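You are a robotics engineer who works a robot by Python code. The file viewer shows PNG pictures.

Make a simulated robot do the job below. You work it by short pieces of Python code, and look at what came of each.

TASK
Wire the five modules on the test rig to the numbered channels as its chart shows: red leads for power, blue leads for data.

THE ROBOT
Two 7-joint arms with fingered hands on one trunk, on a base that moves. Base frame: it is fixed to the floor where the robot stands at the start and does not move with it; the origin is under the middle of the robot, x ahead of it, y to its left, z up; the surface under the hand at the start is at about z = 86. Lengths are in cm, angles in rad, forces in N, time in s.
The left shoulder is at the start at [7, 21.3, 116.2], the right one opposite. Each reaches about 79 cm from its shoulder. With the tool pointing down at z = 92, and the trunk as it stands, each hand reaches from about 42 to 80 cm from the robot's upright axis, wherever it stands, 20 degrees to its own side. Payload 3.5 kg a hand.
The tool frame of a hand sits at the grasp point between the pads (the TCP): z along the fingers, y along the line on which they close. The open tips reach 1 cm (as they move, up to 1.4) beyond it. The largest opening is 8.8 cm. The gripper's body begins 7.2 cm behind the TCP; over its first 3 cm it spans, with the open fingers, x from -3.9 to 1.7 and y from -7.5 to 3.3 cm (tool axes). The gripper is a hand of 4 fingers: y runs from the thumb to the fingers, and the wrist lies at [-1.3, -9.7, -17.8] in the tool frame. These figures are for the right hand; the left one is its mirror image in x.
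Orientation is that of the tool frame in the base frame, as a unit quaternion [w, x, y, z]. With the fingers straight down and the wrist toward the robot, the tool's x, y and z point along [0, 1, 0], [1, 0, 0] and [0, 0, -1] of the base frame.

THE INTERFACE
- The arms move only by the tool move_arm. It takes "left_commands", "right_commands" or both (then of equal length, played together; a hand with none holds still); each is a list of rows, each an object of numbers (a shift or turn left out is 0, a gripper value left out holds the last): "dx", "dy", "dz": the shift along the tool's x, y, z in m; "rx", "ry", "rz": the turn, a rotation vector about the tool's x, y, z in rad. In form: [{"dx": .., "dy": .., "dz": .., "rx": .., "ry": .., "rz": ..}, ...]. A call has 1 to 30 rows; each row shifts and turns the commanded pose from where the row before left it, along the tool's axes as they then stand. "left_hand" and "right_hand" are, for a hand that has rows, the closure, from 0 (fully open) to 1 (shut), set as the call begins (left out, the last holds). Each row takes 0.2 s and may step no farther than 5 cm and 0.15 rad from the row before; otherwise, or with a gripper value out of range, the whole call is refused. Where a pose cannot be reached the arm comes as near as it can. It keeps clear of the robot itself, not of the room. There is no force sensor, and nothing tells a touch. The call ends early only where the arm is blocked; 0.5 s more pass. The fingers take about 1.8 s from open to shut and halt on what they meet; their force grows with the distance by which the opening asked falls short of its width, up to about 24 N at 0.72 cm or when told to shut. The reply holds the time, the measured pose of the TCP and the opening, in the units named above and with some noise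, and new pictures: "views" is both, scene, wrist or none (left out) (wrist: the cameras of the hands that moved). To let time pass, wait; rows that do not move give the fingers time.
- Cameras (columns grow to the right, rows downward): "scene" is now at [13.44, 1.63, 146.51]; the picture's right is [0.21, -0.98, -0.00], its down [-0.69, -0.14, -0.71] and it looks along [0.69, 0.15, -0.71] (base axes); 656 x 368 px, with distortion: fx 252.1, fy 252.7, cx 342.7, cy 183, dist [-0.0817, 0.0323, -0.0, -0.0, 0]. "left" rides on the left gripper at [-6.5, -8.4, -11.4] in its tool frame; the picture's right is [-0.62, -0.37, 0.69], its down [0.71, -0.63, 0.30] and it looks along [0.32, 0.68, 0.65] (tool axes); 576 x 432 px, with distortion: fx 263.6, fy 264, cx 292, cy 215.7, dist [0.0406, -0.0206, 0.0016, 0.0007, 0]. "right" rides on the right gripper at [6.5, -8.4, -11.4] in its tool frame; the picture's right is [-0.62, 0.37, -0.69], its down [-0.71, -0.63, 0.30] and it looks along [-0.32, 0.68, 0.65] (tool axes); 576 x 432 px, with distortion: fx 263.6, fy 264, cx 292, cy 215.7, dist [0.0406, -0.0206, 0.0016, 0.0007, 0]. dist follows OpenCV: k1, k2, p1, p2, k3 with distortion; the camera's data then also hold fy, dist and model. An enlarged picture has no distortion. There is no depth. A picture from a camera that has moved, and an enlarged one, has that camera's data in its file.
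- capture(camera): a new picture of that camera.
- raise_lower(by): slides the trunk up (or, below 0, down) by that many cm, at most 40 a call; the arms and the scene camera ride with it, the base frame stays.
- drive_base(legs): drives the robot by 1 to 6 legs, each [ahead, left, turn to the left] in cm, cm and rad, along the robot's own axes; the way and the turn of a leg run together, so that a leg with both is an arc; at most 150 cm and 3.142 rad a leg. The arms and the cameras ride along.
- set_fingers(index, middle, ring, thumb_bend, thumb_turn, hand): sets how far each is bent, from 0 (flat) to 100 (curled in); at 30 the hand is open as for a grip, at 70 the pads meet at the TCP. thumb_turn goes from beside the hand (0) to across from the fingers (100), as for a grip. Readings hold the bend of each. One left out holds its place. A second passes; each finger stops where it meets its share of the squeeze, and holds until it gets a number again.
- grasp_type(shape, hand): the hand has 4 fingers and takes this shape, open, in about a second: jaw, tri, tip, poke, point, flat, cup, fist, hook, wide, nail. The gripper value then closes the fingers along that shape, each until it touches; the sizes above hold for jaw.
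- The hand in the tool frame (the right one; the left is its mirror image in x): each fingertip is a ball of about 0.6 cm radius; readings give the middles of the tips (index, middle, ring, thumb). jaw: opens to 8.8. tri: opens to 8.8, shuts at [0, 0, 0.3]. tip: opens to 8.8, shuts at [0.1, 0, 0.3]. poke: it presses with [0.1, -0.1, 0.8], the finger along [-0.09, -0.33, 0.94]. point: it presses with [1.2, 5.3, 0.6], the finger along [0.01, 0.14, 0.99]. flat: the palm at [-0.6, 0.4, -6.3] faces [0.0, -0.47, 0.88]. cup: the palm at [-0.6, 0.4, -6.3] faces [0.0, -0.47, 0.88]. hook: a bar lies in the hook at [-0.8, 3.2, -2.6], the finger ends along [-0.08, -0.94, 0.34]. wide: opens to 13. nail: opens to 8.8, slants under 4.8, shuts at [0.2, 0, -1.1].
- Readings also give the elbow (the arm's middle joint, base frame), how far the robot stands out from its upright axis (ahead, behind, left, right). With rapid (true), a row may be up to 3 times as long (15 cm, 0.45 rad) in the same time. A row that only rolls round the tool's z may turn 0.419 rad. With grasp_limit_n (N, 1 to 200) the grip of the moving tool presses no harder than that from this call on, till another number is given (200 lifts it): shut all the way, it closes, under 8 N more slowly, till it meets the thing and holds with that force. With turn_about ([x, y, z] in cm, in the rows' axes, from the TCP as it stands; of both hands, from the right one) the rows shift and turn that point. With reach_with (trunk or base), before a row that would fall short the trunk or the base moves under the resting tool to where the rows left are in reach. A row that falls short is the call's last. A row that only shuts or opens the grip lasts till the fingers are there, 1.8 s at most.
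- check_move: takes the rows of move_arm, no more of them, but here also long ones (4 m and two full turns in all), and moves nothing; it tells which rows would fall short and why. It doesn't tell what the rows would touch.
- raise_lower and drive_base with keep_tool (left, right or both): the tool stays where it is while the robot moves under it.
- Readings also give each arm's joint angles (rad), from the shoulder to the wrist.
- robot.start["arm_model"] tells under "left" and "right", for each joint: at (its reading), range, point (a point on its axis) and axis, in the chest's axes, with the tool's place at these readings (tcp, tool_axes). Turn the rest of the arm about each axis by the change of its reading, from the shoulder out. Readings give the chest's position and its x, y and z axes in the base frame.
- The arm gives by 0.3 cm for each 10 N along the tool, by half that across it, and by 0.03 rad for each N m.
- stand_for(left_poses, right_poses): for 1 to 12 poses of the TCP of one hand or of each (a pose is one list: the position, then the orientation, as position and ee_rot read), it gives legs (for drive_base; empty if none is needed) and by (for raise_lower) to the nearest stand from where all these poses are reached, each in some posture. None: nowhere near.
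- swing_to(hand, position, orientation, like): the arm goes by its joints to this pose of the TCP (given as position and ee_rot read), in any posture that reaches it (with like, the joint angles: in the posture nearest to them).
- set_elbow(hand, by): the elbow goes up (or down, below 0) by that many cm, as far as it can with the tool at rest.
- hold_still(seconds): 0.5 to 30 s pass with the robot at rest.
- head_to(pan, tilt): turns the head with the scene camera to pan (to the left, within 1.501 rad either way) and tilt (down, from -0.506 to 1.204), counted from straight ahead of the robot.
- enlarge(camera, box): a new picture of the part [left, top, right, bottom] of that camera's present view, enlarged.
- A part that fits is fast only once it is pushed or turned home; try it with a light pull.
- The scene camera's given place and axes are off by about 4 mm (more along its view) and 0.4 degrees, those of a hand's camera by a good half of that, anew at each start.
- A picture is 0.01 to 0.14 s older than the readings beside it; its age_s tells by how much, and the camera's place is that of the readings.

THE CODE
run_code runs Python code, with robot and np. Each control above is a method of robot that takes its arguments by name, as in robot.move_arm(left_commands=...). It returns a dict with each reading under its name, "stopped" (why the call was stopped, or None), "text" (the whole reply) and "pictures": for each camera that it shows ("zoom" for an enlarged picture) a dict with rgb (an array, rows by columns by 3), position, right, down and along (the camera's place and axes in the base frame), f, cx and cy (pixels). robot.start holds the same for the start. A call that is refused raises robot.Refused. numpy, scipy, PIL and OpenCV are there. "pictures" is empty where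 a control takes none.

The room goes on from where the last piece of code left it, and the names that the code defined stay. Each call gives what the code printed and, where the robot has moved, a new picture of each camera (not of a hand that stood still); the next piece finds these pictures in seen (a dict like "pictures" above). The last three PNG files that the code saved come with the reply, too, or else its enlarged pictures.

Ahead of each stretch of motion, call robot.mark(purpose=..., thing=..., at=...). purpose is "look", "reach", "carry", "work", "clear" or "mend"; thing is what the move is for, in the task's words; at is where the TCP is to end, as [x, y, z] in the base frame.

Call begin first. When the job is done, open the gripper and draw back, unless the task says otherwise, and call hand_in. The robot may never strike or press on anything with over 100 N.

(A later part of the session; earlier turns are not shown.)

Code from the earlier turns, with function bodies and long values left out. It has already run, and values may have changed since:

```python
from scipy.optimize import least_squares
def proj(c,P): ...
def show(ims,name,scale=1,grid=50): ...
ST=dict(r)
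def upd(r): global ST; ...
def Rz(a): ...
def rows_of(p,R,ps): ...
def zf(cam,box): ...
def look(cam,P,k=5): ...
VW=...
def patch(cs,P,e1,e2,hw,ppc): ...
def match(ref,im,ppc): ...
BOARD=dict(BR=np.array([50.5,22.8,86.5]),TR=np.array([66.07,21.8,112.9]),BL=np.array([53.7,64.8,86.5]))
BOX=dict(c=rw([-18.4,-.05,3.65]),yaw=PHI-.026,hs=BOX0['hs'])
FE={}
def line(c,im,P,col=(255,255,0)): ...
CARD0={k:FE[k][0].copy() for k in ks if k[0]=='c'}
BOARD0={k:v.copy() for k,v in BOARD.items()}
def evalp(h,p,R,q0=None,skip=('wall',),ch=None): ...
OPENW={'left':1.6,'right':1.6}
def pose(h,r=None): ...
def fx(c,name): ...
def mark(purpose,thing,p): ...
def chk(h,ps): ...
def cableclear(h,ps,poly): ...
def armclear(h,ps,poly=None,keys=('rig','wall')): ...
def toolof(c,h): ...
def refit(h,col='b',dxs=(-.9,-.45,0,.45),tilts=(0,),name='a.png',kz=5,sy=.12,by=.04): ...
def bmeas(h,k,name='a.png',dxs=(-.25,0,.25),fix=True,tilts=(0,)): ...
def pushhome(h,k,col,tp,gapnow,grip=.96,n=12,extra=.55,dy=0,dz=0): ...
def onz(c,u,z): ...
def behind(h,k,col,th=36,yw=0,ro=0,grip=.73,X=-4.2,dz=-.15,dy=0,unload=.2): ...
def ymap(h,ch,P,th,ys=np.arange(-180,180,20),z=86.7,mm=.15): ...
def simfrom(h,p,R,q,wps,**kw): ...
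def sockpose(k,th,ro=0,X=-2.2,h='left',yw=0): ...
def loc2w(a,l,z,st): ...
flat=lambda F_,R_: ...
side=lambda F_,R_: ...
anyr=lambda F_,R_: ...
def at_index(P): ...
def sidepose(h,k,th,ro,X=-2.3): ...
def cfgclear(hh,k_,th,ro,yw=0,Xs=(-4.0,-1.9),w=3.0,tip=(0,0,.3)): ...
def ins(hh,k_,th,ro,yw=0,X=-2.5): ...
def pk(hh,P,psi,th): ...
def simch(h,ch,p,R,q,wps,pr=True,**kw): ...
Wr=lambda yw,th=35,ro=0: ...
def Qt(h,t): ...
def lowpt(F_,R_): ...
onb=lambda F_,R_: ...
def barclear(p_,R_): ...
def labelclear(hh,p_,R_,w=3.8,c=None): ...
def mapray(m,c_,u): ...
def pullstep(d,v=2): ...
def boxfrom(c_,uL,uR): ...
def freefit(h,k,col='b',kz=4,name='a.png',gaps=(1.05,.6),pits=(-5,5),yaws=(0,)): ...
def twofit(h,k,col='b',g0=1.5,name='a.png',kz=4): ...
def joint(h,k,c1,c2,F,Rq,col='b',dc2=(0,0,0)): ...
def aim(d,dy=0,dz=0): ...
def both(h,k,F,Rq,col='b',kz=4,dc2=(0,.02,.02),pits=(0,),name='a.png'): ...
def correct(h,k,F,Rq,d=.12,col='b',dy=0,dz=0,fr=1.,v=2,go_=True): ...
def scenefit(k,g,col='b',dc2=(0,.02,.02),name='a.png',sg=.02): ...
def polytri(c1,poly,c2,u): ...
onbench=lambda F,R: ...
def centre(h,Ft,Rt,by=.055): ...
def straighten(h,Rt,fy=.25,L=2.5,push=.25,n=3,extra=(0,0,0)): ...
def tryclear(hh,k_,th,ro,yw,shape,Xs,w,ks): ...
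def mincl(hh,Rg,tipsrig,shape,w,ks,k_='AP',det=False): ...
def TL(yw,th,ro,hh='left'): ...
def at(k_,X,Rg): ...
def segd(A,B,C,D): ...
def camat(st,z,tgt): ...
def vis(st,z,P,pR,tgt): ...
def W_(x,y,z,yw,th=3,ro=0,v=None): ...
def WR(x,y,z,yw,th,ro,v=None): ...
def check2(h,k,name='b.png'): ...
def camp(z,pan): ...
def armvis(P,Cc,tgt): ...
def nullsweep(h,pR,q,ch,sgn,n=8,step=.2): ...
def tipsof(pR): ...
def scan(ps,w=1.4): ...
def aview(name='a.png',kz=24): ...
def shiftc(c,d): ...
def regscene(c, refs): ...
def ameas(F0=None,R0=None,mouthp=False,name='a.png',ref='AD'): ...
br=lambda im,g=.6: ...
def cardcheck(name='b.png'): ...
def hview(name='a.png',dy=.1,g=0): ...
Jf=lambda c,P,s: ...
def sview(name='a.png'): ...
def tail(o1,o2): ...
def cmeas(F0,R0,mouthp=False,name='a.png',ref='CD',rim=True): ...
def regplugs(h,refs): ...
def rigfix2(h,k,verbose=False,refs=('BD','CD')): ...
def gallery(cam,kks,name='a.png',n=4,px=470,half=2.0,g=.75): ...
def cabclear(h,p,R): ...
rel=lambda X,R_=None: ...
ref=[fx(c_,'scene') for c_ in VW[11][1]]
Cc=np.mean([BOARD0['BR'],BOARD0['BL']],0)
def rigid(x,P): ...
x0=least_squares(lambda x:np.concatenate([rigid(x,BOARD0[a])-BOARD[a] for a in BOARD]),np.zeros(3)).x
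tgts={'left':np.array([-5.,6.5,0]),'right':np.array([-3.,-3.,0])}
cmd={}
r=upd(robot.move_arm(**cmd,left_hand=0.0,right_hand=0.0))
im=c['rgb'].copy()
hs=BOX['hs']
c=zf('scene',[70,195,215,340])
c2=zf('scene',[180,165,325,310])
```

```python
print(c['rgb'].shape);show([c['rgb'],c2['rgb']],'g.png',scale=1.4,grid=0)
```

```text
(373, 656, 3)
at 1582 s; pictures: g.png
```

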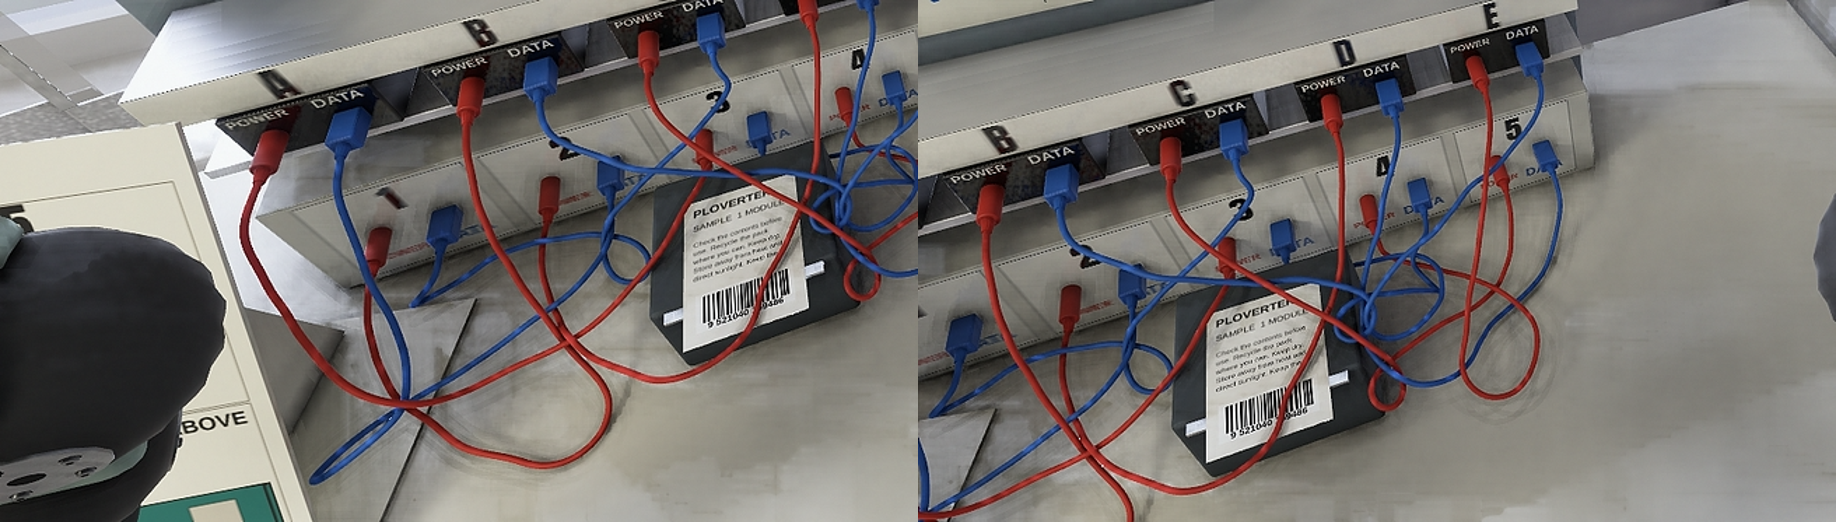

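Request:
hand_in()

```text
Handed in.
```

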